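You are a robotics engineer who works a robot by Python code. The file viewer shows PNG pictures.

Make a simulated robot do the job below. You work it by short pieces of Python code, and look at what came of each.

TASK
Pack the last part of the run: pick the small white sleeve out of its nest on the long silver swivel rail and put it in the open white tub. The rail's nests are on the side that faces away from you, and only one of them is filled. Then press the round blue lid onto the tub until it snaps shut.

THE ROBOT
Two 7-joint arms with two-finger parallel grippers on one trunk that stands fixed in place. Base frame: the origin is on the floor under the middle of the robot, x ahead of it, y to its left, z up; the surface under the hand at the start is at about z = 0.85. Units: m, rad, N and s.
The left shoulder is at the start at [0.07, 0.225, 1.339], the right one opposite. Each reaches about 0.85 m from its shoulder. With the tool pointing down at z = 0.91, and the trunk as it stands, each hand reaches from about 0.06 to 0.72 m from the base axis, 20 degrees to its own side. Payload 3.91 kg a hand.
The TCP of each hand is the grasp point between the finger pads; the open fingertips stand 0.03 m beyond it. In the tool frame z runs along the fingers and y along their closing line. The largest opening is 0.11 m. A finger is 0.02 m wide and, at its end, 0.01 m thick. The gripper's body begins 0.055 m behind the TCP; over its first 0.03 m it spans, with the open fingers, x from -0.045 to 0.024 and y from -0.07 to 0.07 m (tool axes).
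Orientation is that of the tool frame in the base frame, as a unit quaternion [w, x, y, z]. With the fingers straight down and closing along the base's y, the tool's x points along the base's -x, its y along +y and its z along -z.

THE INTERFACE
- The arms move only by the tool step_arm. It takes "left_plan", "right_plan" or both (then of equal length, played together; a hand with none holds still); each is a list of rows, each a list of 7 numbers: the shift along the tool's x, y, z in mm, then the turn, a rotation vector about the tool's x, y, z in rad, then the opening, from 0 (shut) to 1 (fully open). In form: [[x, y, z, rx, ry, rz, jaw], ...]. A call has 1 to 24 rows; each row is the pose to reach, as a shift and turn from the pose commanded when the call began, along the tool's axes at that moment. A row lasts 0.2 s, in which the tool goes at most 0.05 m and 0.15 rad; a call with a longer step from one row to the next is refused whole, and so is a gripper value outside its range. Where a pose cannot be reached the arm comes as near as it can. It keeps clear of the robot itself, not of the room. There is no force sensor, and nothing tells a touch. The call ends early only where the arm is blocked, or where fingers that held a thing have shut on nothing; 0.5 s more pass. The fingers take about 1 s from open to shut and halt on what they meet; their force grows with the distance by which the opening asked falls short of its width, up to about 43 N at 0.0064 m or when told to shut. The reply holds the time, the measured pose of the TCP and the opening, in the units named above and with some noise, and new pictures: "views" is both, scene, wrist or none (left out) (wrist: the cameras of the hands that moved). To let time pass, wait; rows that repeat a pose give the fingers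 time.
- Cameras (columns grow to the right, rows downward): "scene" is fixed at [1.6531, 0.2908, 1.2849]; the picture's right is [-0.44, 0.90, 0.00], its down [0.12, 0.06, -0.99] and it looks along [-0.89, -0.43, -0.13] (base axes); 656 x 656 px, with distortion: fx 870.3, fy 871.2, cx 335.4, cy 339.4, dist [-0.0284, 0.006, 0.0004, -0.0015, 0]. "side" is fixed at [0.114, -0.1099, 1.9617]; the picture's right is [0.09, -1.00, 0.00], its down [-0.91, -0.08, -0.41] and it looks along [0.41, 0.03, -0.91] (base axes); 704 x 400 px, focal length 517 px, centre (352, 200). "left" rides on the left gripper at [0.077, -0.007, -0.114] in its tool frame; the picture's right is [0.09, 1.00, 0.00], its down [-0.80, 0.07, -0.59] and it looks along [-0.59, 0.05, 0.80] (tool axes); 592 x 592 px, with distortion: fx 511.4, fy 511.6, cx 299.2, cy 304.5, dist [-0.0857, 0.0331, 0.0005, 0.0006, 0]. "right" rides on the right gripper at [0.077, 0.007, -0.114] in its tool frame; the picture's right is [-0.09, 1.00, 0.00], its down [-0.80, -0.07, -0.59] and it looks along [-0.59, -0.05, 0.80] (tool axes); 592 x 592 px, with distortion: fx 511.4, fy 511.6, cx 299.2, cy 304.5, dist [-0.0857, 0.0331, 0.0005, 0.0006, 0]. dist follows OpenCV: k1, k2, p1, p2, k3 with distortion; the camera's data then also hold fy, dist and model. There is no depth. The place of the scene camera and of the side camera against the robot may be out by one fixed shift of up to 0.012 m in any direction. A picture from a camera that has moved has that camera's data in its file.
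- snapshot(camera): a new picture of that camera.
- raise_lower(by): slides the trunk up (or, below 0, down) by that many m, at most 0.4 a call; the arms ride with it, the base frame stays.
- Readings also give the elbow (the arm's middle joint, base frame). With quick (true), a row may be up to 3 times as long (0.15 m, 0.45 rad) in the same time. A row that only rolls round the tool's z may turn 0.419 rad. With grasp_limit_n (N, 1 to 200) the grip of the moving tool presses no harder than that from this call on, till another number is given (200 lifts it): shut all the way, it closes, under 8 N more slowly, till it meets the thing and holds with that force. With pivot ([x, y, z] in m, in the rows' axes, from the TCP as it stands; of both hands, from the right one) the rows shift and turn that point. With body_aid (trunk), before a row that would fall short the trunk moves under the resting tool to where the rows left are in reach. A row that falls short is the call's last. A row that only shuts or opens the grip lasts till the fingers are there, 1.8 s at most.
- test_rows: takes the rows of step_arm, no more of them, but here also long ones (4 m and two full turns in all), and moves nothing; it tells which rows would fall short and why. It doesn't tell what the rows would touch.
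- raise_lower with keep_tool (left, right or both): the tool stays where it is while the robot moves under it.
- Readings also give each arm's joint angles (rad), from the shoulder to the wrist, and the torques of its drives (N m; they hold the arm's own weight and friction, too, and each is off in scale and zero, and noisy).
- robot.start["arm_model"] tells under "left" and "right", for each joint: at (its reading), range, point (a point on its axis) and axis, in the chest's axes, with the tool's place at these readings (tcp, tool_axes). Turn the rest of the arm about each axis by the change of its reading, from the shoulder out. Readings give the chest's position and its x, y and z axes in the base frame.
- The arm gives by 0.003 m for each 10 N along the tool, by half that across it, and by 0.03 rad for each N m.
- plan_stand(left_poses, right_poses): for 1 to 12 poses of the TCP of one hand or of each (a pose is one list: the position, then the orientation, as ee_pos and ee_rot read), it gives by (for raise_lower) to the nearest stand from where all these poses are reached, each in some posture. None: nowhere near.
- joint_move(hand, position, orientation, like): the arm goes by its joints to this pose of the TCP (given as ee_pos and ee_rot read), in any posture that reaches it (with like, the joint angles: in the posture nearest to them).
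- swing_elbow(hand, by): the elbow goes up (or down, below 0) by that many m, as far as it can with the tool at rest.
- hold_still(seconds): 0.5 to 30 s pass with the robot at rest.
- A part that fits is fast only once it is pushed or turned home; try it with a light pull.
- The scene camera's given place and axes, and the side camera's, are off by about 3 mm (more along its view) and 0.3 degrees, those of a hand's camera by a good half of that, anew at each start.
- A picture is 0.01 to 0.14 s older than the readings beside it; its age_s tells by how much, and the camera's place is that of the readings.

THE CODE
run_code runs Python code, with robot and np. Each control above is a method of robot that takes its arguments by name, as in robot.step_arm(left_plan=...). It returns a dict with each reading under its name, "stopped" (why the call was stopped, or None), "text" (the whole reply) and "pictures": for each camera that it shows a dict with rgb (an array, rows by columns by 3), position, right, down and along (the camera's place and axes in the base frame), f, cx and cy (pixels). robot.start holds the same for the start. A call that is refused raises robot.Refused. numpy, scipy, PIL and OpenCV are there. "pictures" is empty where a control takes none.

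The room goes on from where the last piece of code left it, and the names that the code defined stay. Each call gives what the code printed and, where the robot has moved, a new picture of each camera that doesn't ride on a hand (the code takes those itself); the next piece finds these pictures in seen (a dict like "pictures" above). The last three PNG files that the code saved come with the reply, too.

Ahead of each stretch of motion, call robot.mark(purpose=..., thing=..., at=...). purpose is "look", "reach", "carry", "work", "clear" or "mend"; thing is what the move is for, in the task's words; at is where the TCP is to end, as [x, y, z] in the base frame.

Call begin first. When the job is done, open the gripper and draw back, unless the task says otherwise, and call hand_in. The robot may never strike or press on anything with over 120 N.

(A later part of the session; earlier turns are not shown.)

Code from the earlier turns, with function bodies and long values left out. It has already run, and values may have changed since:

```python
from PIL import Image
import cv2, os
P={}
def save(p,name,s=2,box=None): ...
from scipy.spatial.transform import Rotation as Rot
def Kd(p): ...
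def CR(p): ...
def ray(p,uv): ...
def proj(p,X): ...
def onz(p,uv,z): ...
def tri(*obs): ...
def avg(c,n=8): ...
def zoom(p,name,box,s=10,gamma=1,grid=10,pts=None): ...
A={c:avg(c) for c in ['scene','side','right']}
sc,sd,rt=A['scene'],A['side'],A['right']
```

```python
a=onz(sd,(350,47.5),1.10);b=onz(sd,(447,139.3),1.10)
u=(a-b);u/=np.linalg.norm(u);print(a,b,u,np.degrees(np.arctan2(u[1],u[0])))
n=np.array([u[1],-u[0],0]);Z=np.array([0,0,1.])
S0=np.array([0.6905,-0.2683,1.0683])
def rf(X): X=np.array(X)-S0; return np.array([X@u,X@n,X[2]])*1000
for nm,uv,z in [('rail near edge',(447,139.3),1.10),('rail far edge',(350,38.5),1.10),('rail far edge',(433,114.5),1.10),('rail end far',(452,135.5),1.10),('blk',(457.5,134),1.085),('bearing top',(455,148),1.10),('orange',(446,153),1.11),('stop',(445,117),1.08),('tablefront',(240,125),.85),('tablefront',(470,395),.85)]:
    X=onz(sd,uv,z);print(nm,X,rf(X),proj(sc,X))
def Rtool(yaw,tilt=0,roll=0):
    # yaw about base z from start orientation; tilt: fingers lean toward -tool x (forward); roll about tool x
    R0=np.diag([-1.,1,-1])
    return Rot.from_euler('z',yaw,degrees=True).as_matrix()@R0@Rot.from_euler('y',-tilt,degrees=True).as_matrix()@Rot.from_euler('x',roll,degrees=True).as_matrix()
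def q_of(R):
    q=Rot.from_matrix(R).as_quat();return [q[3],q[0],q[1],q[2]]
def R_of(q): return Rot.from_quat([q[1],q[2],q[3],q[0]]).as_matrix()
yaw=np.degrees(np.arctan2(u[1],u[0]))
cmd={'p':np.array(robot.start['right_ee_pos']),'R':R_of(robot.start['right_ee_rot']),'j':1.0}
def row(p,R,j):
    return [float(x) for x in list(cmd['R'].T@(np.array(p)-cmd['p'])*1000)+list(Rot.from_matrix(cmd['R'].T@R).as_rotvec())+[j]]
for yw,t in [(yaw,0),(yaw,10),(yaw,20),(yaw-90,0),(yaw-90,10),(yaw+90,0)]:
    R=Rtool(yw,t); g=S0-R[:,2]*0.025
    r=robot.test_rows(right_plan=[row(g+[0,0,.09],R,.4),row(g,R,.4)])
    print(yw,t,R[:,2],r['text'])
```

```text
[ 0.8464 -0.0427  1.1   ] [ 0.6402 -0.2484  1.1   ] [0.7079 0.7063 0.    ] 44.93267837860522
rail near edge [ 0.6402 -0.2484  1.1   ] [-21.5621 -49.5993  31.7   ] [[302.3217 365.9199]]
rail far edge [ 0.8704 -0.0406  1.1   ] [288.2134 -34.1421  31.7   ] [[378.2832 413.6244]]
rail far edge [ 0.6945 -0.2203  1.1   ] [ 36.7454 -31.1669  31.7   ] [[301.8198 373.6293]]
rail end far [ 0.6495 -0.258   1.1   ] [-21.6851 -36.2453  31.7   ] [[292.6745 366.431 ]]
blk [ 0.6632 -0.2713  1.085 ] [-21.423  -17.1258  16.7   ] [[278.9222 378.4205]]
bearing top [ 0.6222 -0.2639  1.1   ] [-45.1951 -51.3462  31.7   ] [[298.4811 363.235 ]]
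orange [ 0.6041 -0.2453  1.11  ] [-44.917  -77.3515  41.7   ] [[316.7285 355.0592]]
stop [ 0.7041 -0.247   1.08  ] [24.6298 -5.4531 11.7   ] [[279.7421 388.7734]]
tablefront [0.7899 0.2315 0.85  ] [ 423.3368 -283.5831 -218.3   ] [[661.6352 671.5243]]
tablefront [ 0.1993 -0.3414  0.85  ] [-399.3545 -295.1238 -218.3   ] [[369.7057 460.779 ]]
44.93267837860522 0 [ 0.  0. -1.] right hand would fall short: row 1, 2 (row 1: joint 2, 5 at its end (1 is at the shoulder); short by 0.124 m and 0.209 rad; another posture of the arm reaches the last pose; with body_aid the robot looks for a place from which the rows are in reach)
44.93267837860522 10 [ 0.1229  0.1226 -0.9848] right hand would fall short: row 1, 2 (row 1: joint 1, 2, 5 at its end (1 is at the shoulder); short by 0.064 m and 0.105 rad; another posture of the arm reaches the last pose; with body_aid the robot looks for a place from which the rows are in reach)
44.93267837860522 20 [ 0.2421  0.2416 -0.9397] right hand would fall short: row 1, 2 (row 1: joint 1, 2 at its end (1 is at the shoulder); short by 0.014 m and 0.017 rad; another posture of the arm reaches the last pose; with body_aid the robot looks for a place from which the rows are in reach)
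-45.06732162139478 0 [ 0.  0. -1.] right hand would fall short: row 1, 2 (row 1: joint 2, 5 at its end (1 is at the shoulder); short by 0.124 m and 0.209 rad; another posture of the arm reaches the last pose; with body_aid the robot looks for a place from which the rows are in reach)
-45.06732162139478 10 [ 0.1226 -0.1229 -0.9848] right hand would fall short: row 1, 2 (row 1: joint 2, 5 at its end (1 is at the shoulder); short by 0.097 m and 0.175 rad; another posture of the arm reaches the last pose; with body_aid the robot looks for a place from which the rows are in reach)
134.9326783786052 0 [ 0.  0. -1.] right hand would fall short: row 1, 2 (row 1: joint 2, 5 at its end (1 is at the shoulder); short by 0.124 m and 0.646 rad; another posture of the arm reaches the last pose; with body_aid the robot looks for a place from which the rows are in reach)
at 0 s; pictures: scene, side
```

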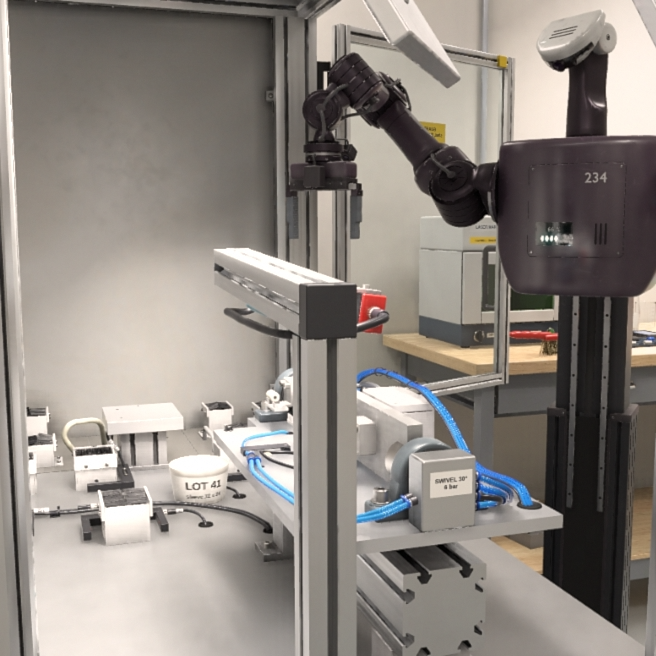

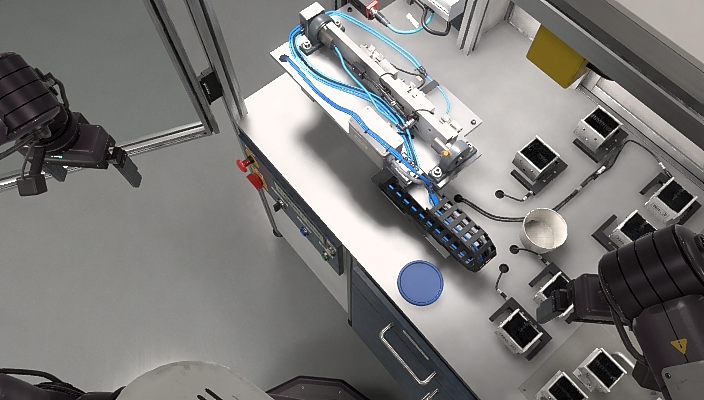

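```python
from scipy.optimize import least_squares
AM=robot.start['arm_model']['right']
chest=np.array(robot.start['chest position']);CA=np.array(robot.start['chest axes']).T
lo,hi=np.array(AM['range']).T
def fk(q,dz=0):
    R=np.eye(3);t=np.zeros(3);pts=[]
    for i in range(7):
        p=np.array(AM['point'][i]);ax=np.array(AM['axis'][i]);ax/=np.linalg.norm(ax)
        pts.append(R@p+t)
        Ri=Rot.from_rotvec(ax*(q[i]-AM['at'][i])).as_matrix()
        t=R@(p-Ri@p)+t;R=R@Ri
    W=lambda x:CA@x+chest+[0,0,dz]
    return W(R@np.array(AM['tcp'])+t),CA@R@np.array(AM['tool_axes']).T,np.array([W(x) for x in pts])
q0=np.array(robot.start['right_joint angles'])
print(fk(q0))
def ik(p,R,qi,dz=0,w=0.003,m=0.03):
    def f(q):
        P_,R_,_=fk(q,dz);return np.r_[(P_-p),0.2*Rot.from_matrix(R.T@R_).as_rotvec(),w*(q-qi)]
    s=least_squares(f,np.clip(qi,lo+m+1e-3,hi-m-1e-3),bounds=(lo+m,hi-m));return s.x,np.linalg.norm(s.fun[:6])
rng=np.random.default_rng(0)
for dz in [0,0.1,-0.1]:
  for t in [0,15]:
    R=Rtool(45,t);g=S0-R[:,2]*.025
    for h in [0,.06]:
        q,e=ik(g+[0,0,h],R,q0,dz);print(dz,t,h,q,round(e,4),fk(q,dz)[2][3])
R=Rtool(45,0);g=S0-R[:,2]*.025
for i in range(12):
    q,e=ik(g+[0,0,.05],R,rng.uniform(lo,hi),0,w=0.0005)
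    if e<.002:print(q,round(e,4),fk(q)[2][3])
```

```text
(array([ 0.27  , -0.4101,  1.2874]), array([[-1.    , -0.0004,  0.0005],
       [-0.0004,  1.    , -0.0007],
       [-0.0005, -0.0007, -1.    ]]), array([[ 0.0694, -0.1554,  1.3387],
       [ 0.0694, -0.2254,  1.3387],
       [ 0.035 , -0.2867,  1.395 ],
       [-0.027 , -0.4325,  1.5341],
       [ 0.249 , -0.3588,  1.5283],
       [ 0.2699, -0.4099,  1.4774],
       [ 0.2699, -0.4099,  1.4224]]))
0 0 0 [-1.1219  2.5356  0.7865  1.2653 -0.8828  0.4313  1.5333] 0.0739 [ 0.3049 -0.3846  1.4365]
0 0 0.06 [-1.1219  2.5356  0.9576  1.1832 -1.1033  0.4214  1.4162] 0.0678 [ 0.3049 -0.3829  1.4394]
0 15 0 [-1.1219  2.5356  0.6976  1.2391 -0.6692  0.5124  1.6112] 0.0349 [ 0.3047 -0.3857  1.4351]
0 15 0.06 [-1.1219  2.5356  0.8853  1.1416 -0.9328  0.5361  1.4643] 0.027 [ 0.3049 -0.3836  1.4382]
0.1 0 0 [-1.1219  2.5356  0.5435  1.3969 -0.547   0.3575  1.6912] 0.1027 [ 0.3042 -0.3878  1.5329]
0.1 0 0.06 [-1.1219  2.5356  0.6814  1.3194 -0.738   0.4131  1.6056] 0.0824 [ 0.3047 -0.3859  1.5349]
0.1 15 0 [ 1.461   0.3901 -1.761   0.542  -1.136   0.2888  1.0117] 0.0007 [ 0.3522 -0.3213  1.4038]
0.1 15 0.06 [-1.1219  2.5356  0.5863  1.3037 -0.5086  0.4633  1.6922] 0.0461 [ 0.3044 -0.3872  1.5335]
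-0.1 0 0 [-1.1219  2.5356  1.078   1.1294 -1.2406  0.39    1.3418] 0.0678 [ 0.3046 -0.3818  1.3416]
-0.1 0 0.06 [-1.1219  2.5356  1.2657  1.0535 -1.42    0.3107  1.2479] 0.0728 [ 0.3039 -0.3806  1.345 ]
-0.1 15 0 [-1.1219  2.5356  1.0179  1.0786 -1.0997  0.516   1.367 ] 0.0268 [ 0.3048 -0.3823  1.3405]
-0.1 15 0.06 [-1.1219  2.5356  1.2248  0.9912 -1.315   0.4387  1.2443] 0.0322 [ 0.3041 -0.3808  1.3443]
[ 1.2301  0.0649 -0.2483  0.6048  0.8069 -1.9284 -1.536 ] 0.0 [ 0.3583 -0.24    1.2568]
[ 1.5247 -0.0386 -0.0401  0.0649  1.119  -1.6136 -1.8636] 0.0 [ 0.3697 -0.213   1.3448]
at 0 s; pictures: none, as the robot has not moved
```

```python
print('wall base',onz(sc,(150,430),.85),onz(sc,(240,425),.85),onz(sc,(60,437),.85))
for t in [25,30,35]:
    R=Rtool(45,t);g=S0-R[:,2]*.025
    q,e=ik(g,R,q0);print('same',t,q,round(e,4))
for t in [0,10,15]:
  R=Rtool(45,t);g=S0-R[:,2]*.025
  for j3 in [-2.2,-1.8,-1.4,-1.0,-.6,-.2]:
    out=[]
    for h in [0,.08]:
        def f(q):
            P_,R_,_=fk(q);return np.r_[(P_-g-[0,0,h]),0.2*Rot.from_matrix(R.T@R_).as_rotvec(),.02*(q[2]-j3)]
        best=None
        for qi in [[1.46,.39,j3,.54,-1.1,.28,1.0],[1.3,.1,j3,.6,0,-1.4,0],[1.3,.1,j3,.6,-.7,-1,0]]:
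            s=least_squares(f,qi,bounds=(lo+.02,hi-.02))
            if best is None or s.cost<best.cost:best=s
        print(t,j3,h,best.x.round(2),round(np.linalg.norm(best.fun[:6]),4),fk(best.x)[2][3].round(3))
```

```text
wall base [ 0.1783 -0.8663  0.85  ] [ 0.0531 -0.7173  0.85  ] [ 0.3115 -0.9956  0.85  ]
same 25 [-1.1219  2.5356  0.6049  1.2275 -0.4569  0.5611  1.6979] 0.0119
same 30 [-1.1219  2.5356  0.5395  1.2257 -0.3096  0.5767  1.7619] 0.0023
same 35 [-1.1154  2.5027  0.4915  1.2595 -0.1679  0.5483  1.8049] 0.0002
0 -2.2 0 [ 1.7   0.09 -2.55  0.38 -1.2   0.92  1.21] 0.0094 [ 0.369 -0.24   1.362]
0 -2.2 0.08 [ 1.85  0.09 -2.55  0.43 -1.33  0.96  1.13] 0.0159 [ 0.362 -0.242  1.407]
0 -1.8 0 [ 1.7   0.09 -2.52  0.37 -1.22  0.9   1.2 ] 0.0101 [ 0.369 -0.24   1.362]
0 -1.8 0.08 [ 1.85  0.09 -2.55  0.43 -1.33  0.96  1.13] 0.0159 [ 0.362 -0.242  1.407]
0 -1.4 0 [ 1.64  0.14 -2.    0.26 -1.45  0.41  0.94] 0.0194 [ 0.369 -0.249  1.352]
0 -1.4 0.08 [ 1.36  0.05 -0.37  0.44  1.08 -1.99 -1.79] 0.0045 [ 0.367 -0.233  1.295]
0 -1.0 0 [ 1.47  0.18 -0.16  0.05 -1.18 -1.38  0.23] 0.0059 [ 0.366 -0.276  1.329]
0 -1.0 0.08 [ 1.35  0.05 -0.36  0.46  1.04 -1.99 -1.75] 0.0033 [ 0.366 -0.234  1.292]
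0 -0.6 0 [ 1.18  0.03 -0.18  0.55  0.87 -1.8  -1.6 ] 0.0015 [ 0.354 -0.231  1.243]
0 -0.6 0.08 [ 1.57  0.17  0.09  0.05 -1.12 -1.68  0.15] 0.0022 [ 0.365 -0.279  1.359]
0 -0.2 0 [ 1.18  0.03 -0.17  0.54  0.85 -1.8  -1.58] 0.0001 [ 0.355 -0.231  1.244]
0 -0.2 0.08 [ 1.57  0.17  0.1   0.05 -1.11 -1.69  0.15] 0.001 [ 0.365 -0.279  1.359]
10 -2.2 0 [ 1.75  0.31 -2.2   0.61 -1.18  0.64  1.2 ] 0.0 [ 0.358 -0.3    1.379]
10 -2.2 0.08 [ 1.81  0.18 -2.22  0.35 -1.43  0.75  0.98] 0.0005 [ 0.362 -0.263  1.398]
10 -1.8 0 [ 1.62  0.19 -1.81  0.22 -1.43  0.35  0.85] 0.0005 [ 0.367 -0.264  1.349]
10 -1.8 0.08 [ 1.81  0.25 -2.05  0.43 -1.45  0.57  0.98] 0.0039 [ 0.358 -0.282  1.401]
10 -1.4 0 [ 1.6   0.27 -1.6   0.32 -1.45  0.14  0.85] 0.0033 [ 0.364 -0.287  1.347]
10 -1.4 0.08 [ 1.81  0.3  -1.96  0.49 -1.45  0.48  1.  ] 0.0066 [ 0.355 -0.296  1.402]
10 -1.0 0 [ 1.54  0.22 -0.82  0.05 -1.45 -0.6   0.53] 0.003 [ 0.366 -0.277  1.344]
10 -1.0 0.08 [ 1.37  0.06 -0.29  0.42  1.4  -1.99 -2.11] 0.0019 [ 0.367 -0.236  1.297]
10 -0.6 0 [ 1.52  0.23 -0.6   0.05 -1.42 -0.81  0.47] 0.0001 [ 0.364 -0.284  1.34 ]
10 -0.6 0.08 [ 1.36  0.06 -0.29  0.44  1.38 -1.99 -2.1 ] 0.0009 [ 0.367 -0.237  1.295]
10 -0.2 0 [ 1.39  0.26 -0.2   0.22 -1.42 -1.18  0.44] 0.0 [ 0.359 -0.298  1.306]
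10 -0.2 0.08 [ 1.15  0.1  -0.15  0.85  0.82 -1.99 -1.56] 0.0004 [ 0.35  -0.252  1.234]
15 -2.2 0 [ 1.81  0.44 -2.2   0.83 -1.02  0.59  1.33] 0.0 [ 0.343 -0.339  1.392]
15 -2.2 0.08 [ 1.93  0.4  -2.2   0.77 -1.19  0.68  1.25] 0.0 [ 0.338 -0.328  1.427]
15 -1.8 0 [ 1.66  0.44 -1.8   0.66 -1.28  0.33  1.06] 0.0 [ 0.348 -0.336  1.359]
15 -1.8 0.08 [ 1.79  0.38 -1.8   0.55 -1.44  0.38  0.99] 0.0 [ 0.349 -0.319  1.396]
15 -1.4 0 [ 1.55  0.41 -1.4   0.52 -1.43  0.02  0.88] 0.0 [ 0.352 -0.328  1.335]
15 -1.4 0.08 [ 1.77  0.42 -1.73  0.6  -1.45  0.31  1.  ] 0.0029 [ 0.347 -0.329  1.392]
15 -1.0 0 [ 1.5   0.42 -1.26  0.52 -1.45 -0.1   0.85] 0.0025 [ 0.35  -0.332  1.326]
15 -1.0 0.08 [ 1.76  0.44 -1.67  0.64 -1.45  0.26  1.01] 0.0055 [ 0.344 -0.336  1.389]
15 -0.6 0 [ 1.47  0.28 -0.59  0.15 -1.45 -0.73  0.49] 0.007 [ 0.361 -0.299  1.327]
15 -0.6 0.08 [ 1.16  0.1  -0.15  0.82  1.07 -1.99 -1.79] 0.0028 [ 0.351 -0.252  1.237]
15 -0.2 0 [ 1.06  0.02  0.01  0.78  1.13 -1.78 -1.91] 0.0008 [ 0.341 -0.232  1.211]
15 -0.2 0.08 [ 1.12  0.1  -0.12  0.89  0.96 -1.99 -1.69] 0.0005 [ 0.347 -0.253  1.227]
at 0 s; pictures: none, as the robot has not moved
```

```python
Rg=Rtool(45,15);g=S0-Rg[:,2]*.025
pre=g-Rg[:,2]*0.085+n*0.01
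q1,e=ik(pre,Rg,np.array([1.93,.45,-2.2,.85,-1.19,.68,1.25]));print(pre,q1,e)
tr=[]
for s in np.linspace(0,1,11):
    q=q0+(q1-q0)*s;p,R,J=fk(q);print(round(s,1),p.round(3),R[:,2].round(2),'elb',J[3].round(3),'wr',J[4].round(3),'u',rf(p).round(0),rf(J[3]).round(0));tr+=[p,J[3],J[4]]
print('wall u',rf([0.178,-0.866,.85]))
zoom(sc,'a.png',(0,0,656,656),2,1,50,proj(sc,tr));zoom(sd,'b.png',(0,0,704,400),2,1,50,proj(sd,tr))
zoom(sd,'c.png',(340,0,520,70),7,1)
print('beam end',tri((sc,(215,250)),(sd,(465,0))),tri((sc,(246,249)),(sd,(450,9))))
```

```text
[ 0.6774 -0.2955  1.1746] [ 1.955   0.4607 -2.2181  0.8173 -1.1816  0.676   1.2281] 4.754511468112578e-06
0.0 [ 0.27  -0.41   1.287] [ 0. -0. -1.] elb [-0.027 -0.432  1.534] wr [ 0.249 -0.359  1.528] u [-398. -197.  219.] [-624. -391.  466.]
0.1 [ 0.301 -0.424  1.269] [ 0.11  0.24 -0.96] elb [-0.025 -0.473  1.482] wr [ 0.256 -0.431  1.513] u [-386. -165.  201.] [-650. -360.  413.]
0.2 [ 0.336 -0.43   1.242] [ 0.19  0.44 -0.88] elb [-0.005 -0.502  1.429] wr [ 0.276 -0.489  1.475] u [-365. -136.  173.] [-658. -326.  361.]
0.3 [ 0.377 -0.423  1.207] [ 0.21  0.59 -0.78] elb [ 0.029 -0.52   1.383] wr [ 0.312 -0.523  1.426] u [-331. -112.  139.] [-646. -289.  315.]
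0.4 [ 0.421 -0.402  1.172] [ 0.19  0.68 -0.71] elb [ 0.076 -0.526  1.347] wr [ 0.36  -0.531  1.377] u [-285.  -96.  103.] [-617. -252.  279.]
0.5 [ 0.464 -0.37   1.139] [ 0.14  0.73 -0.67] elb [ 0.13  -0.52   1.326] wr [ 0.415 -0.514  1.337] u [-232.  -88.   71.] [-574. -218.  258.]
0.6 [ 0.505 -0.335  1.113] [ 0.08  0.73 -0.68] elb [ 0.186 -0.502  1.321] wr [ 0.471 -0.481  1.314] u [-178.  -84.   45.] [-522. -191.  253.]
0.7 [ 0.544 -0.305  1.097] [ 0.03  0.68 -0.74] elb [ 0.238 -0.474  1.332] wr [ 0.521 -0.437  1.31 ] u [-130.  -77.   29.] [-466. -174.  263.]
0.8 [ 0.584 -0.288  1.096] [ 0.02  0.57 -0.82] elb [ 0.282 -0.437  1.356] wr [ 0.562 -0.39   1.325] u [-90. -61.  28.] [-409. -169.  288.]
0.9 [ 0.629 -0.287  1.118] [ 0.07  0.4  -0.92] elb [ 0.313 -0.394  1.39 ] wr [ 0.593 -0.344  1.362] u [-57. -31.  50.] [-356. -178.  322.]
1.0 [ 0.677 -0.296  1.175] [ 0.18  0.18 -0.97] elb [ 0.33  -0.344  1.431] wr [ 0.611 -0.299  1.419] u [-28.  10. 106.] [-309. -201.  363.]
wall u [-784.9586   61.1679 -218.3   ]
beam end (array([ 0.8373, -0.2523,  1.2584]), [0.0003, 0.0003]) (array([ 0.8138, -0.2259,  1.2589]), [0.0009, 0.0009])
at 0 s; pictures: a.png, b.png, c.png
```

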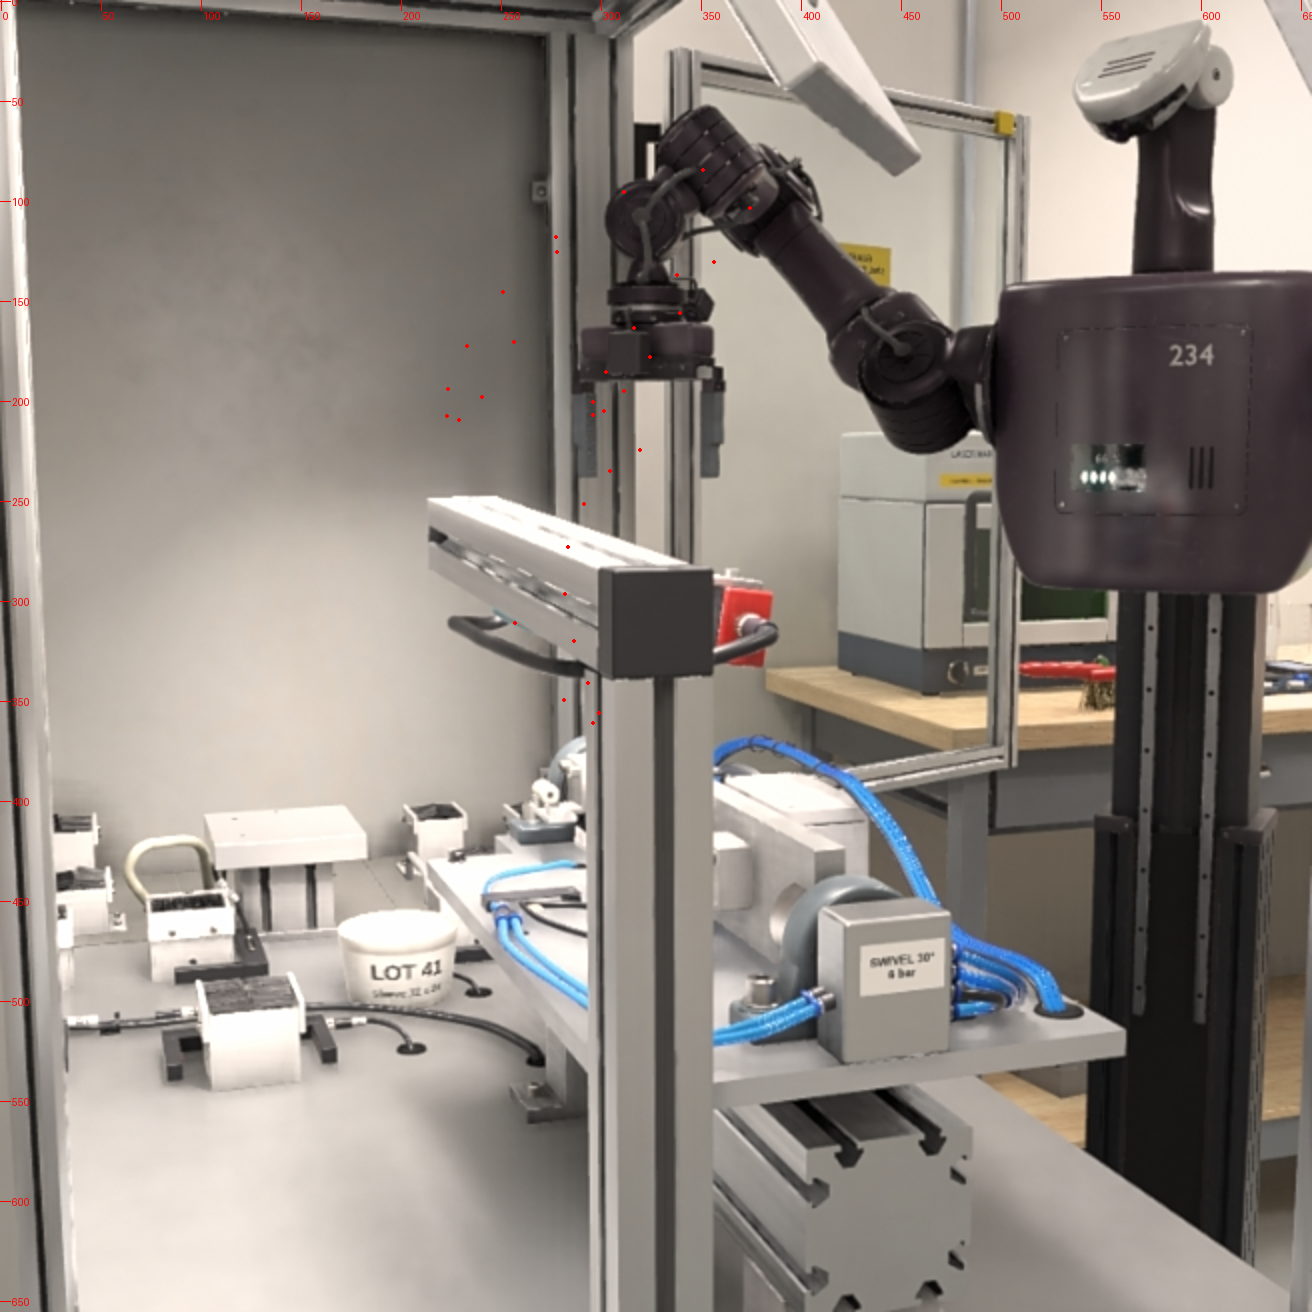

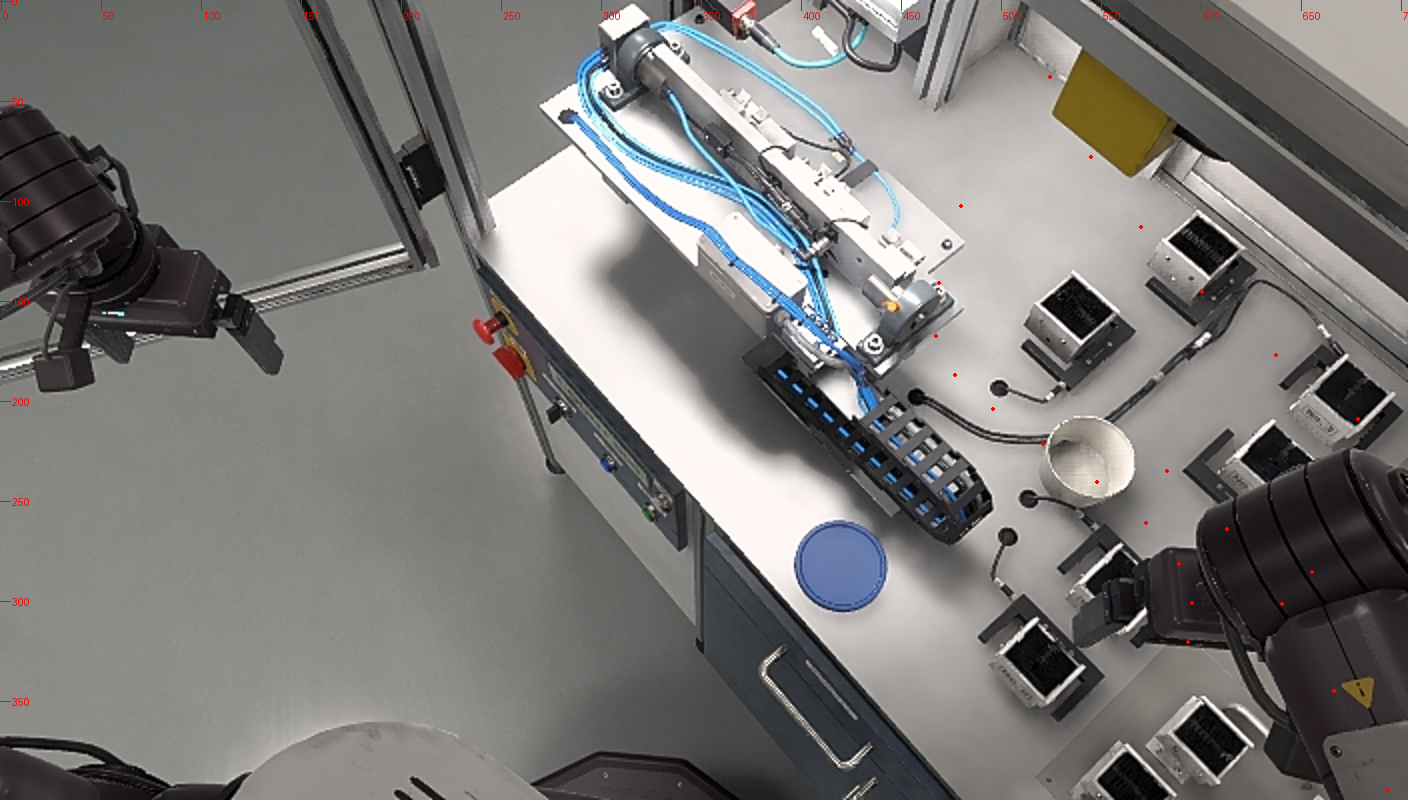

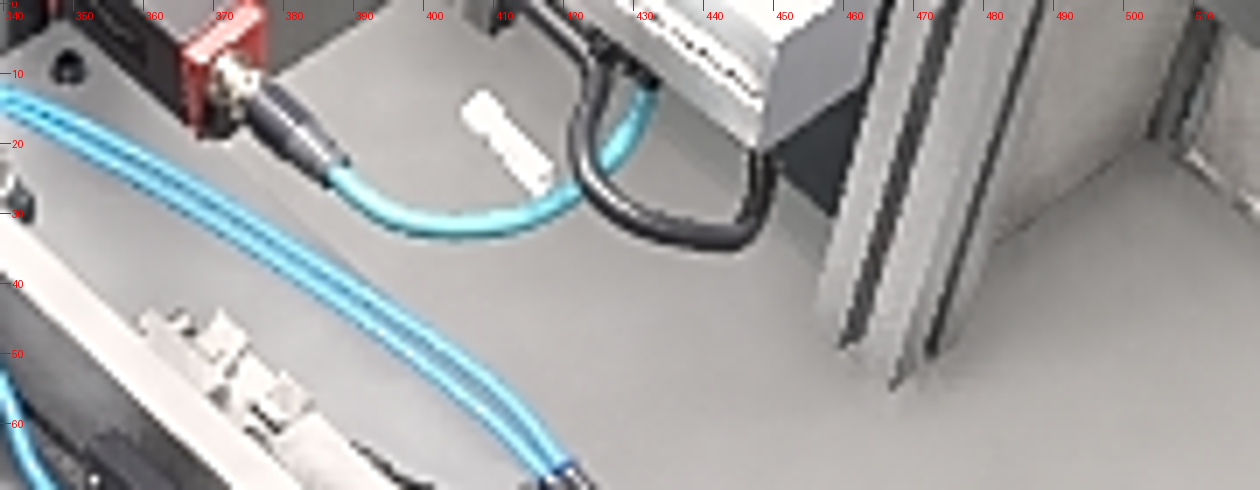

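```python
for du,zz,t in [(-.10,1.23,15),(-.13,1.23,15),(-.16,1.23,15)]:
    w1=S0+u*du+n*0.02;w1[2]=zz;Rw=Rtool(45,t)
    q1,e=ik(w1,Rw,np.array([2.05,.7,-2.2,1.25,-1.19,.6,1.45]));print(w1,q1,e)
    for s in np.linspace(0,1,11)[3:]:
        q=q0+(q1-q0)*s;p,R,J=fk(q);print('  ',round(s,1),p.round(3),R[:,2].round(2),'elb',J[3].round(3),rf(p).round(0))
# later poses in this posture
for nm,p,R in [('tub',[.542,-.491,.89],Rtool(45,5)),('tub',[.542,-.491,.89],Rtool(0,0)),('lid',[.42,-.235,.882],Rtool(-45)),('lid',[.42,-.235,.882],Rtool(0)),('tubl',[.542,-.491,.94],Rtool(-45))]:
    for dz in [0,-.1,-.2]:
        q,e=ik(np.array(p),R,np.array([1.6,.6,-2.1,1.,-.8,.5,1.3]),dz);print(nm,dz,q.round(2),round(e,4),fk(q,dz)[2][3].round(3))
```

```text
[ 0.6338 -0.3531  1.23  ] [ 2.177   0.616  -2.3485  1.003  -1.2266  0.7367  1.1803] 6.5106555528128e-05
   0.3 [ 0.361 -0.419  1.216] [ 0.21  0.58 -0.79] elb [ 0.015 -0.517  1.386] [-339. -126.  147.]
   0.4 [ 0.402 -0.399  1.187] [ 0.19  0.68 -0.71] elb [ 0.058 -0.525  1.354] [-296. -112.  119.]
   0.5 [ 0.443 -0.37   1.163] [ 0.14  0.73 -0.67] elb [ 0.109 -0.523  1.336] [-247. -103.   95.]
   0.6 [ 0.482 -0.341  1.146] [ 0.08  0.73 -0.68] elb [ 0.161 -0.512  1.336] [-199.  -96.   77.]
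   0.7 [ 0.519 -0.319  1.137] [ 0.04  0.68 -0.73] elb [ 0.21  -0.491  1.353] [-158.  -85.   69.]
   0.8 [ 0.556 -0.313  1.143] [ 0.03  0.57 -0.82] elb [ 0.249 -0.462  1.383] [-127.  -63.   74.]
   0.9 [ 0.595 -0.325  1.17 ] [ 0.08  0.4  -0.91] elb [ 0.275 -0.427  1.425] [-108.  -27.  102.]
   1.0 [ 0.634 -0.353  1.23 ] [ 0.18  0.18 -0.97] elb [ 0.285 -0.387  1.471] [-100.   20.  162.]
[ 0.6126 -0.3743  1.23  ] [ 2.2201  0.7115 -2.3364  1.0878 -1.2604  0.6862  1.1473] 4.394527316978557e-05
   0.3 [ 0.354 -0.423  1.219] [ 0.21  0.55 -0.81] elb [ 0.007 -0.515  1.39 ] [-347. -128.  151.]
   0.4 [ 0.393 -0.405  1.192] [ 0.2   0.65 -0.73] elb [ 0.047 -0.525  1.357] [-307. -114.  124.]
   0.5 [ 0.432 -0.379  1.17 ] [ 0.16  0.7  -0.69] elb [ 0.095 -0.525  1.34 ] [-261. -104.  102.]
   0.6 [ 0.47  -0.353  1.154] [ 0.1   0.71 -0.7 ] elb [ 0.145 -0.516  1.339] [-216.  -96.   86.]
   0.7 [ 0.506 -0.334  1.146] [ 0.06  0.66 -0.75] elb [ 0.191 -0.5    1.354] [-177.  -84.   78.]
   0.8 [ 0.542 -0.329  1.151] [ 0.05  0.55 -0.83] elb [ 0.229 -0.476  1.384] [-148.  -62.   83.]
   0.9 [ 0.578 -0.343  1.176] [ 0.09  0.39 -0.91] elb [ 0.255 -0.446  1.424] [-132.  -26.  108.]
   1.0 [ 0.613 -0.374  1.23 ] [ 0.18  0.18 -0.97] elb [ 0.266 -0.41   1.471] [-130.   20.  162.]
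[ 0.5914 -0.3955  1.23  ] [ 2.2648  0.8    -2.3366  1.1572 -1.295   0.6458  1.1093] 3.211955808121046e-05
   0.3 [ 0.347 -0.426  1.222] [ 0.22  0.53 -0.82] elb [-0.    -0.513  1.393] [-355. -131.  154.]
   0.4 [ 0.384 -0.411  1.196] [ 0.21  0.62 -0.75] elb [ 0.037 -0.523  1.361] [-318. -116.  128.]
   0.5 [ 0.422 -0.388  1.175] [ 0.17  0.68 -0.72] elb [ 0.082 -0.526  1.343] [-275. -105.  107.]
   0.6 [ 0.459 -0.365  1.16 ] [ 0.13  0.68 -0.72] elb [ 0.129 -0.52   1.341] [-232.  -96.   91.]
   0.7 [ 0.494 -0.348  1.153] [ 0.09  0.64 -0.77] elb [ 0.174 -0.507  1.355] [-196.  -82.   85.]
   0.8 [ 0.528 -0.346  1.158] [ 0.07  0.54 -0.84] elb [ 0.211 -0.487  1.383] [-170.  -60.   90.]
   0.9 [ 0.561 -0.362  1.181] [ 0.11  0.39 -0.92] elb [ 0.236 -0.461  1.423] [-158.  -26.  113.]
   1.0 [ 0.591 -0.395  1.23 ] [ 0.18  0.18 -0.97] elb [ 0.247 -0.431  1.468] [-160.   20.  162.]
tub 0 [ 1.5   0.82 -2.33  0.88 -0.77  0.48  1.08] 0.0 [ 0.284 -0.434  1.309]
tub -0.1 [ 1.78  0.93 -2.34  1.08 -1.    0.43  1.01] 0.0 [ 0.259 -0.457  1.265]
tub -0.2 [ 2.02  0.96 -2.34  1.13 -1.25  0.45  0.94] 0.0 [ 0.242 -0.463  1.206]
tub 0 [ 1.41  0.76 -2.15  0.76 -0.97  0.39  1.72] 0.0 [ 0.293 -0.421  1.29 ]
tub -0.1 [ 1.69  0.89 -2.18  0.99 -1.16  0.34  1.72] 0.0 [ 0.271 -0.448  1.251]
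tub -0.2 [ 1.93  0.91 -2.21  1.04 -1.37  0.36  1.67] 0.0001 [ 0.258 -0.453  1.196]
lid 0 [ 0.7   0.83 -1.04  1.65 -1.43 -0.55  2.97] 0.0007 [ 0.216 -0.435  1.181]
lid -0.1 [ 0.96  1.03 -1.16  1.85 -1.44 -0.26  2.97] 0.0356 [ 0.213 -0.473  1.147]
lid -0.2 [ 1.64  1.1  -1.67  1.92 -1.44  0.14  2.97] 0.0585 [ 0.223 -0.484  1.148]
lid 0 [ 1.47  0.81 -2.11  1.74 -0.98 -0.16  2.47] 0.0001 [ 0.287 -0.431  1.307]
lid -0.1 [ 1.73  0.9  -2.1   1.93 -1.16 -0.04  2.57] 0.0001 [ 0.269 -0.449  1.261]
lid -0.2 [ 1.97  0.94 -2.03  2.04 -1.35  0.15  2.63] 0.0001 [ 0.249 -0.458  1.204]
tubl 0 [ 1.47  0.86 -1.98  0.85 -1.15  0.26  2.42] 0.0001 [ 0.278 -0.44   1.31 ]
tubl -0.1 [ 1.74  0.93 -2.06  1.   -1.33  0.27  2.43] 0.0001 [ 0.262 -0.455  1.263]
tubl -0.2 [ 2.07  0.87 -2.31  1.03 -1.44  0.44  2.43] 0.0001 [ 0.256 -0.446  1.224]
at 0 s; pictures: none, as the robot has not moved
```

```python
w1=S0+u*-0.13+n*0.02;w1[2]=1.235;Rw=Rtool(45,15)
q1,e=ik(w1,Rw,np.array([2.1,.7,-2.2,1.25,-1.19,.6,1.45]));print(q1,e)
robot.mark(purpose='reach',thing='small white sleeve',at=[float(x) for x in g])
try:
    r=robot.joint_move(hand='right',position=[float(x) for x in w1],orientation=[float(x) for x in q_of(Rw)],like=[float(x) for x in q1])
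    print(r['text']);cmd.update(p=w1.copy(),R=Rw.copy())
    H1=avg('right',4);zoom(H1,'a.png',(0,0,592,400),2.4,1,50,proj(H1,[S0]));print(proj(H1,S0))
except robot.Refused as ex: print('refused',ex)
```

```text
[ 2.2329  0.7021 -2.3519  1.0826 -1.2605  0.7024  1.147 ] 4.789524831924326e-05
time: 4.8
left_ee_pos: [0.442, 0.3189, 1.2477]
left_ee_rot: [-0.001, 0.0, 1.0, 0.0]
left_gripper_width: 0.11
left_joint angles: [-0.3, 2.417, 0.414, 1.909, -1.223, 0.733, 2.358]
left_joint torques: [10.34, 4.67, 5.23, -4.59, -0.04, -0.02, -0.12]
left_elbow: [0.1533, 0.4189, 1.5522]
right_ee_pos: [0.612, -0.3739, 1.2345]
right_ee_rot: [0.119, -0.38, 0.916, 0.049]
right_gripper_width: 0.1101
right_joint angles: [2.253, 0.724, -2.346, 1.122, -1.267, 0.684, 1.154]
right_joint torques: [15.98, -5.26, 6.59, -5.49, 0.29, 0.04, 0.19]
right_elbow: [0.2619, -0.4119, 1.4761]
trunk travel left (down, up): [-0.834, 0.106]
chest position: [0.0053, -0.0004, 1.3394]
chest axes: [[1.0, 0.0, -0.004], [0.0, 1.0, 0.0003], [0.004, -0.0003, 1.0]]
[[337.6384 222.1103]]
at 5 s; pictures: scene, side, a.png
```

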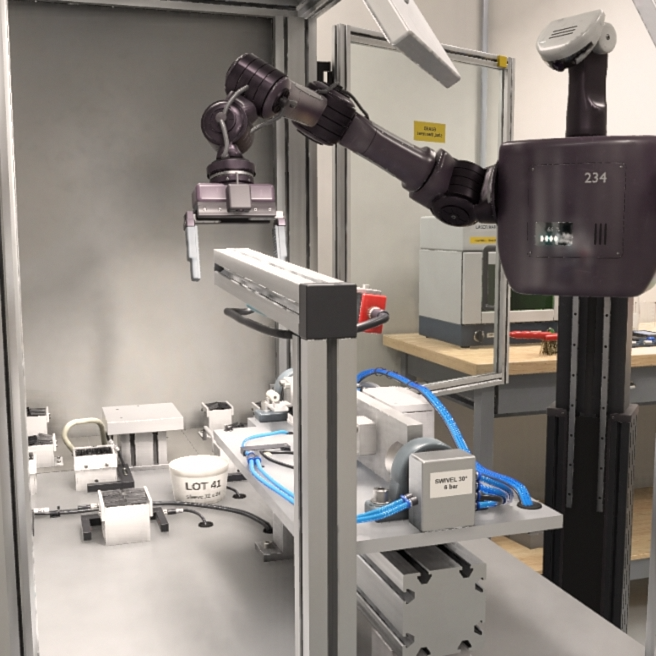

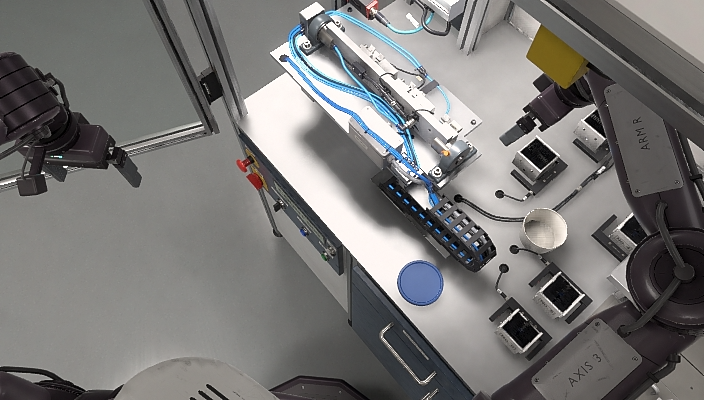

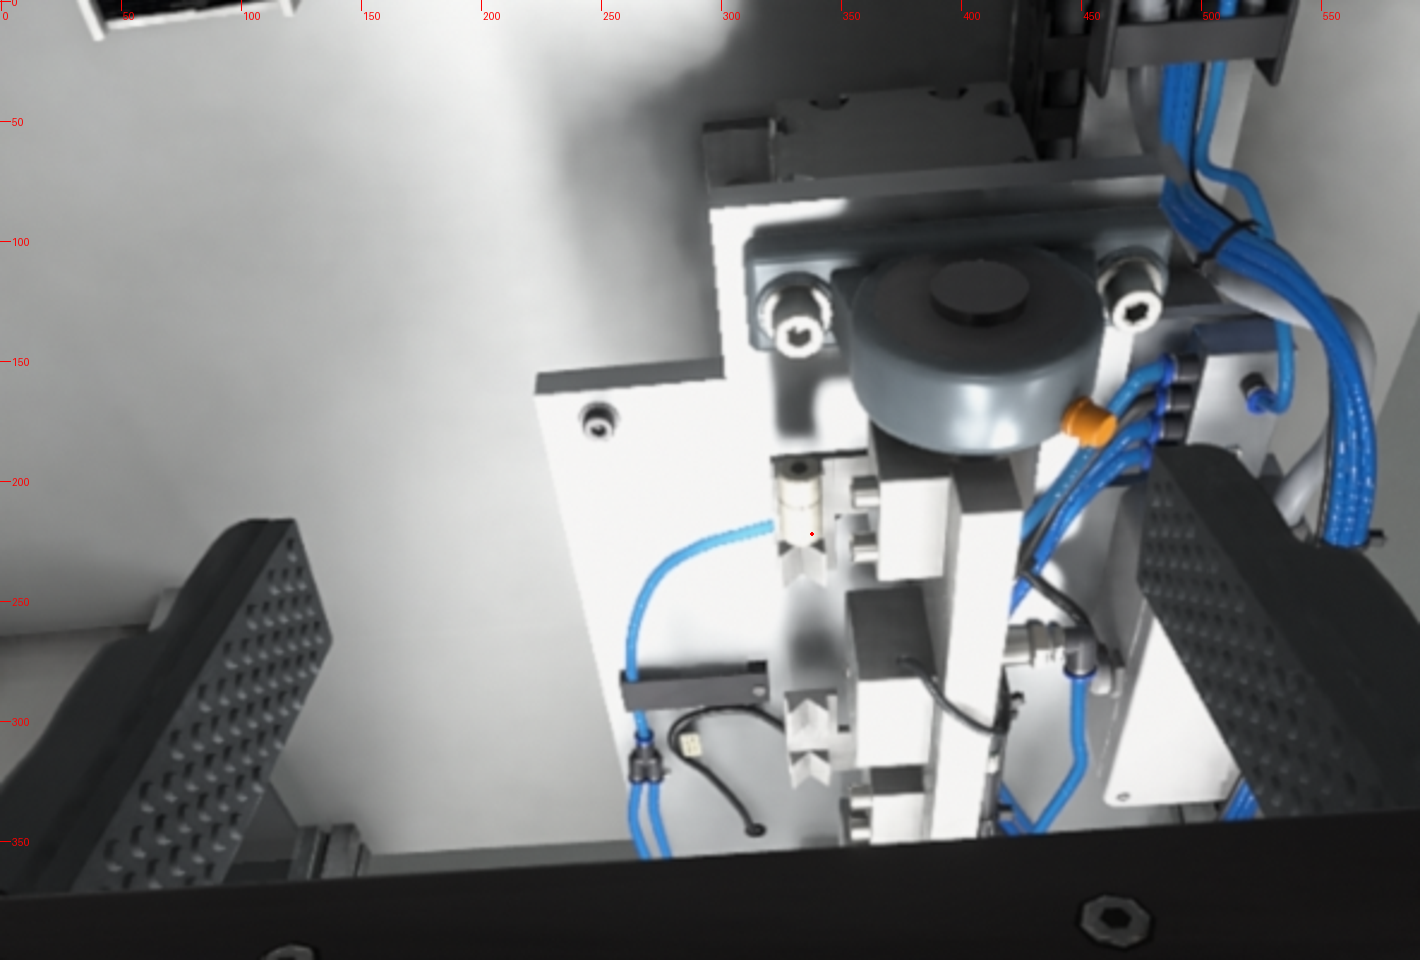

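```python
zoom(H1,'a.png',(305,175,405,335),8,3)
print('end hole',tri((H1,(332,194.3)),(sc,(270,393.7))),tri((H1,(332,194.3)),(sd,(459.7,130))))
print('plate corner',tri((H1,(222.3,164)),(sc,(213,429.5))),tri((H1,(222.3,164)),(sd,(481.5,120.5))))
print('orange',tri((H1,(456,179)),(sd,(445.5,153))))
B={c:avg(c,4) for c in ['scene','side']}
def ee(r): return np.array(r['right_ee_pos']),R_of(r['right_ee_rot'])
p_,R_=ee(r)
tips=[p_+R_@np.array([x,y,.03]) for x in(-.01,.01) for y in (-.055,.055,-.065,.065)]
zoom(B['scene'],'b.png',(170,200,300,300),9,1,10,proj(sc,tips));zoom(B['side'],'c.png',(480,90,580,160),11,.6,10,proj(sd,tips))
```

```text
end hole (array([ 0.6759, -0.2819,  1.0649]), [0.0037, 0.0037]) (array([ 0.6848, -0.2805,  1.0592]), [0.0037, 0.0037])
plate corner (array([ 0.728 , -0.3367,  1.0231]), [0.0027, 0.0027]) (array([ 0.7401, -0.3351,  1.015 ]), [0.0044, 0.0044])
orange (array([ 0.6141, -0.2485,  1.0864]), [0.0031, 0.0031])
at 5 s; pictures: a.png, b.png, c.png
```

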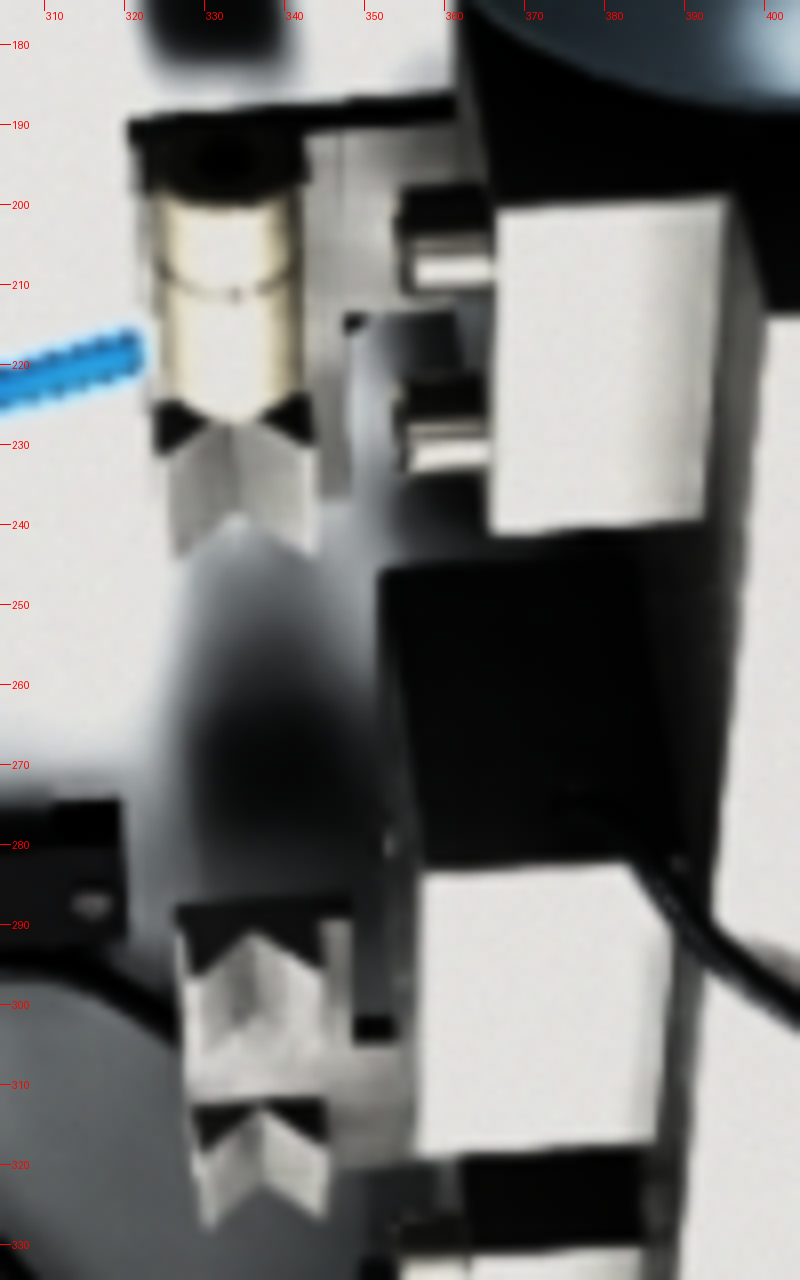

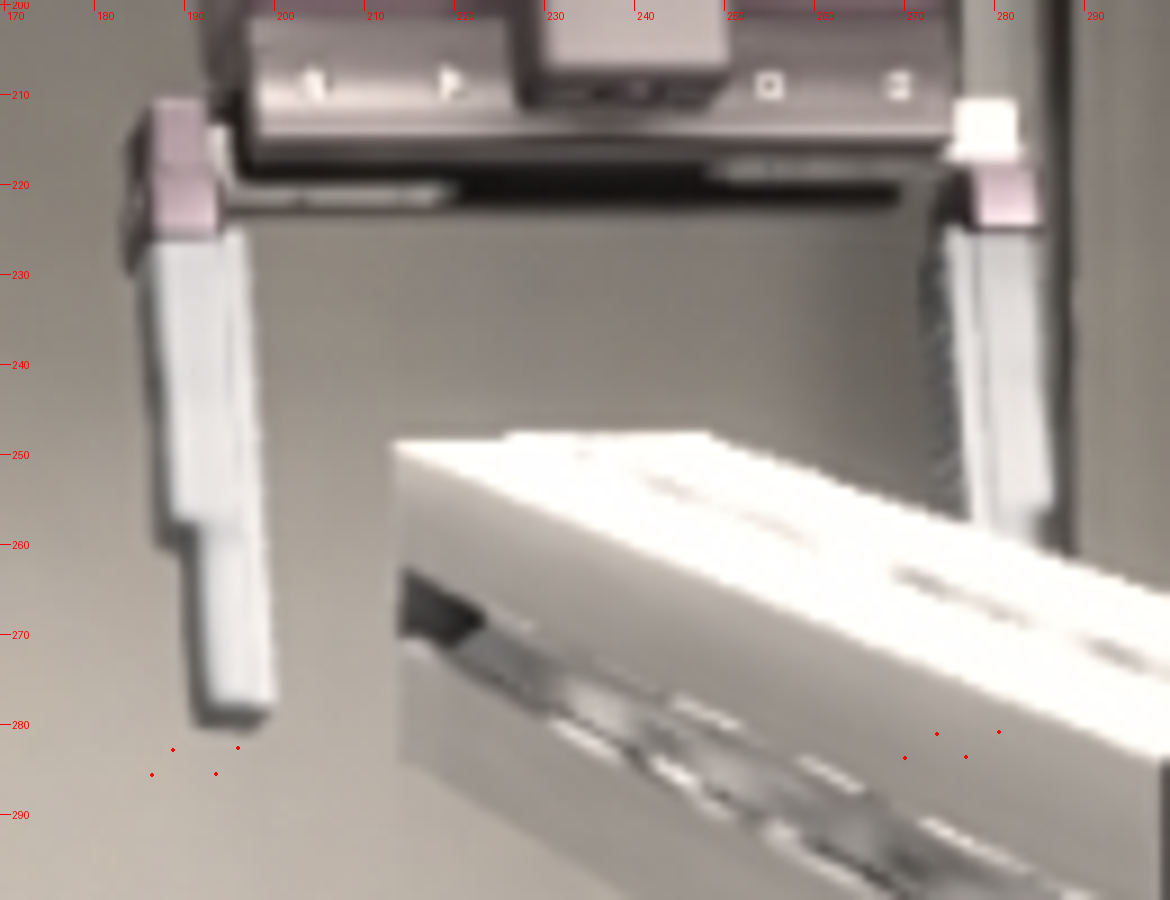

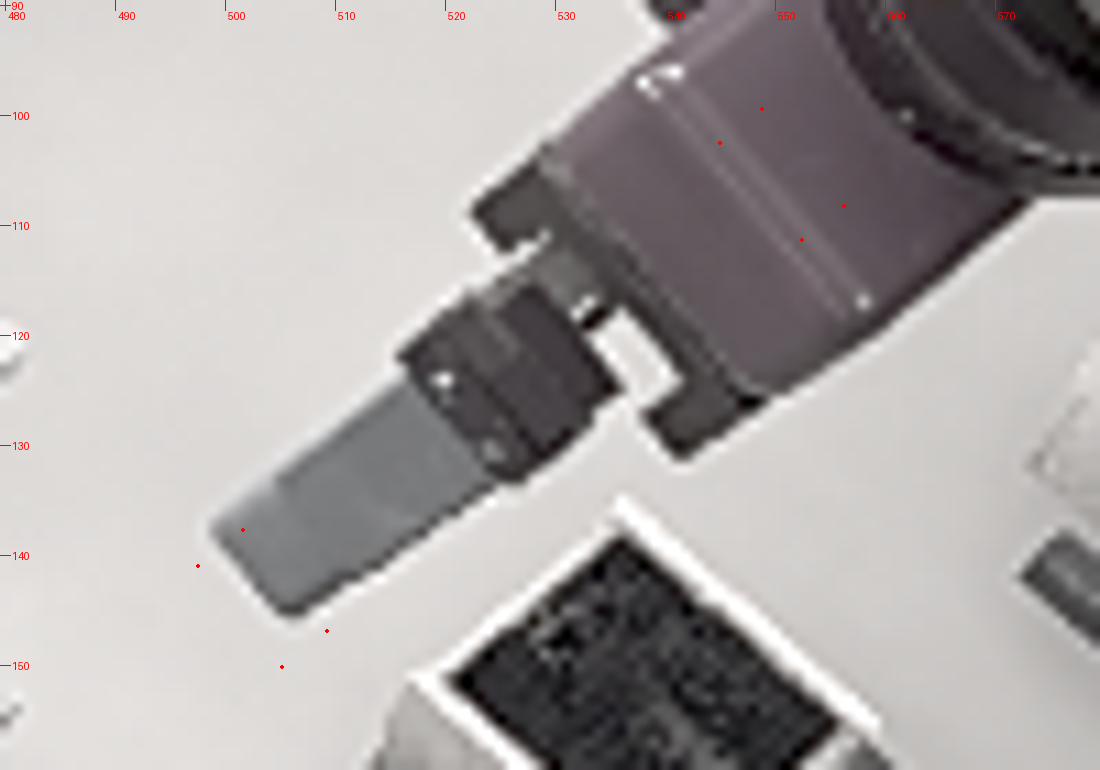

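```python
tips=[p_+R_@np.array([x,y,z]) for x in(-.01,.01) for y in (-.055,.055,-.065,.065) for z in (.03,)]+[p_+R_@np.array([x,y,z]) for x in(-.01,.01) for y in (-.055,.055) for z in (0,-.02)]
zoom(H1,'a.png',(30,190,170,330),7,.5,10,proj(H1,tips));zoom(H1,'b.png',(452,170,592,310),7,.5,10,proj(H1,tips))
print(proj(H1,tips[:8]))
X=tri((sc,(226,311)),(sd,(444,33)));print('cable',X,rf(X[0]))
X=tri((sc,(248,308)),(sd,(428,20)));print('cable2',X,rf(X[0]))
X=tri((sc,(373,312)),(sd,(371,10)));print('redcam',X,rf(X[0]))
print('cyan',rf(onz(sd,(405,32),1.2)),rf(onz(sd,(420,28),1.2)))
print('beam',rf([0.8373,-0.2523,1.2584]),rf([0.8138,-0.2259,1.2589]))
qn=np.array(r['right_joint angles'])
chest=np.array(r['chest position']);CA=np.array(r['chest axes']).T
print(fk(qn)[0],p_)
S1=np.array([.689,-.274,1.062])
for t in [8,10,12,15,18]:
    R=Rtool(135,-t)
    for h in [0,.06]:
        q,e=ik(S1+n*.003-R[:,2]*(.03+h),R,np.array([1.9,.45,-2.3,.8,-1.1,.7,-.4]));print(t,h,R[:,2].round(2),q.round(2),round(e,4))
```

```text
[[139.6284 270.7774]
 [468.8393 245.9593]
 [111.3153 273.0685]
 [499.1512 243.8398]
 [122.9792 217.7518]
 [475.5558 189.2926]
 [ 92.829  220.5539]
 [508.0502 187.0601]]
cable (array([ 0.8316, -0.2337,  1.1863]), [0.0091, 0.0091]) [124.3457  75.1767 118.0173]
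cable2 (array([ 0.8497, -0.1979,  1.1948]), [0.005, 0.005]) [162.3632  62.5956 126.4803]
redcam (array([ 0.8453, -0.0714,  1.2021]), [0.0132, 0.0132]) [248.6222 -30.0378 133.7621]
cyan [165.584   -0.8816 131.7   ] [154.4753  27.4553 131.7   ]
beam [115.2256  92.3542 190.1   ] [117.2347  57.0672 190.6   ]
[ 0.6092 -0.3729  1.2373] [ 0.612  -0.3739  1.2345]
8 0 [ 0.1  -0.1  -0.99] [ 1.79  0.18 -2.43  0.63 -1.17  0.65 -0.25] 0.0001
8 0.06 [ 0.1  -0.1  -0.99] [ 1.91  0.17 -2.44  0.67 -1.26  0.7  -0.29] 0.0001
10 0 [ 0.12 -0.12 -0.98] [ 1.81  0.21 -2.39  0.69 -1.17  0.56 -0.23] 0.0
10 0.06 [ 0.12 -0.12 -0.98] [ 1.93  0.21 -2.38  0.75 -1.26  0.6  -0.25] 0.0
12 0 [ 0.15 -0.15 -0.98] [ 1.82  0.23 -2.36  0.76 -1.16  0.49 -0.2 ] 0.0
12 0.06 [ 0.15 -0.15 -0.98] [ 1.95  0.24 -2.35  0.83 -1.25  0.52 -0.21] 0.0
15 0 [ 0.18 -0.18 -0.97] [ 1.84  0.26 -2.34  0.84 -1.14  0.4  -0.15] 0.0
15 0.06 [ 0.18 -0.18 -0.97] [ 1.97  0.27 -2.33  0.93 -1.23  0.43 -0.15] 0.0
18 0 [ 0.22 -0.22 -0.95] [ 1.86  0.27 -2.34  0.92 -1.13  0.32 -0.1 ] 0.0
18 0.06 [ 0.22 -0.22 -0.95] [ 1.99  0.29 -2.32  1.01 -1.22  0.35 -0.09] 0.0001
at 5 s; pictures: a.png, b.png
```

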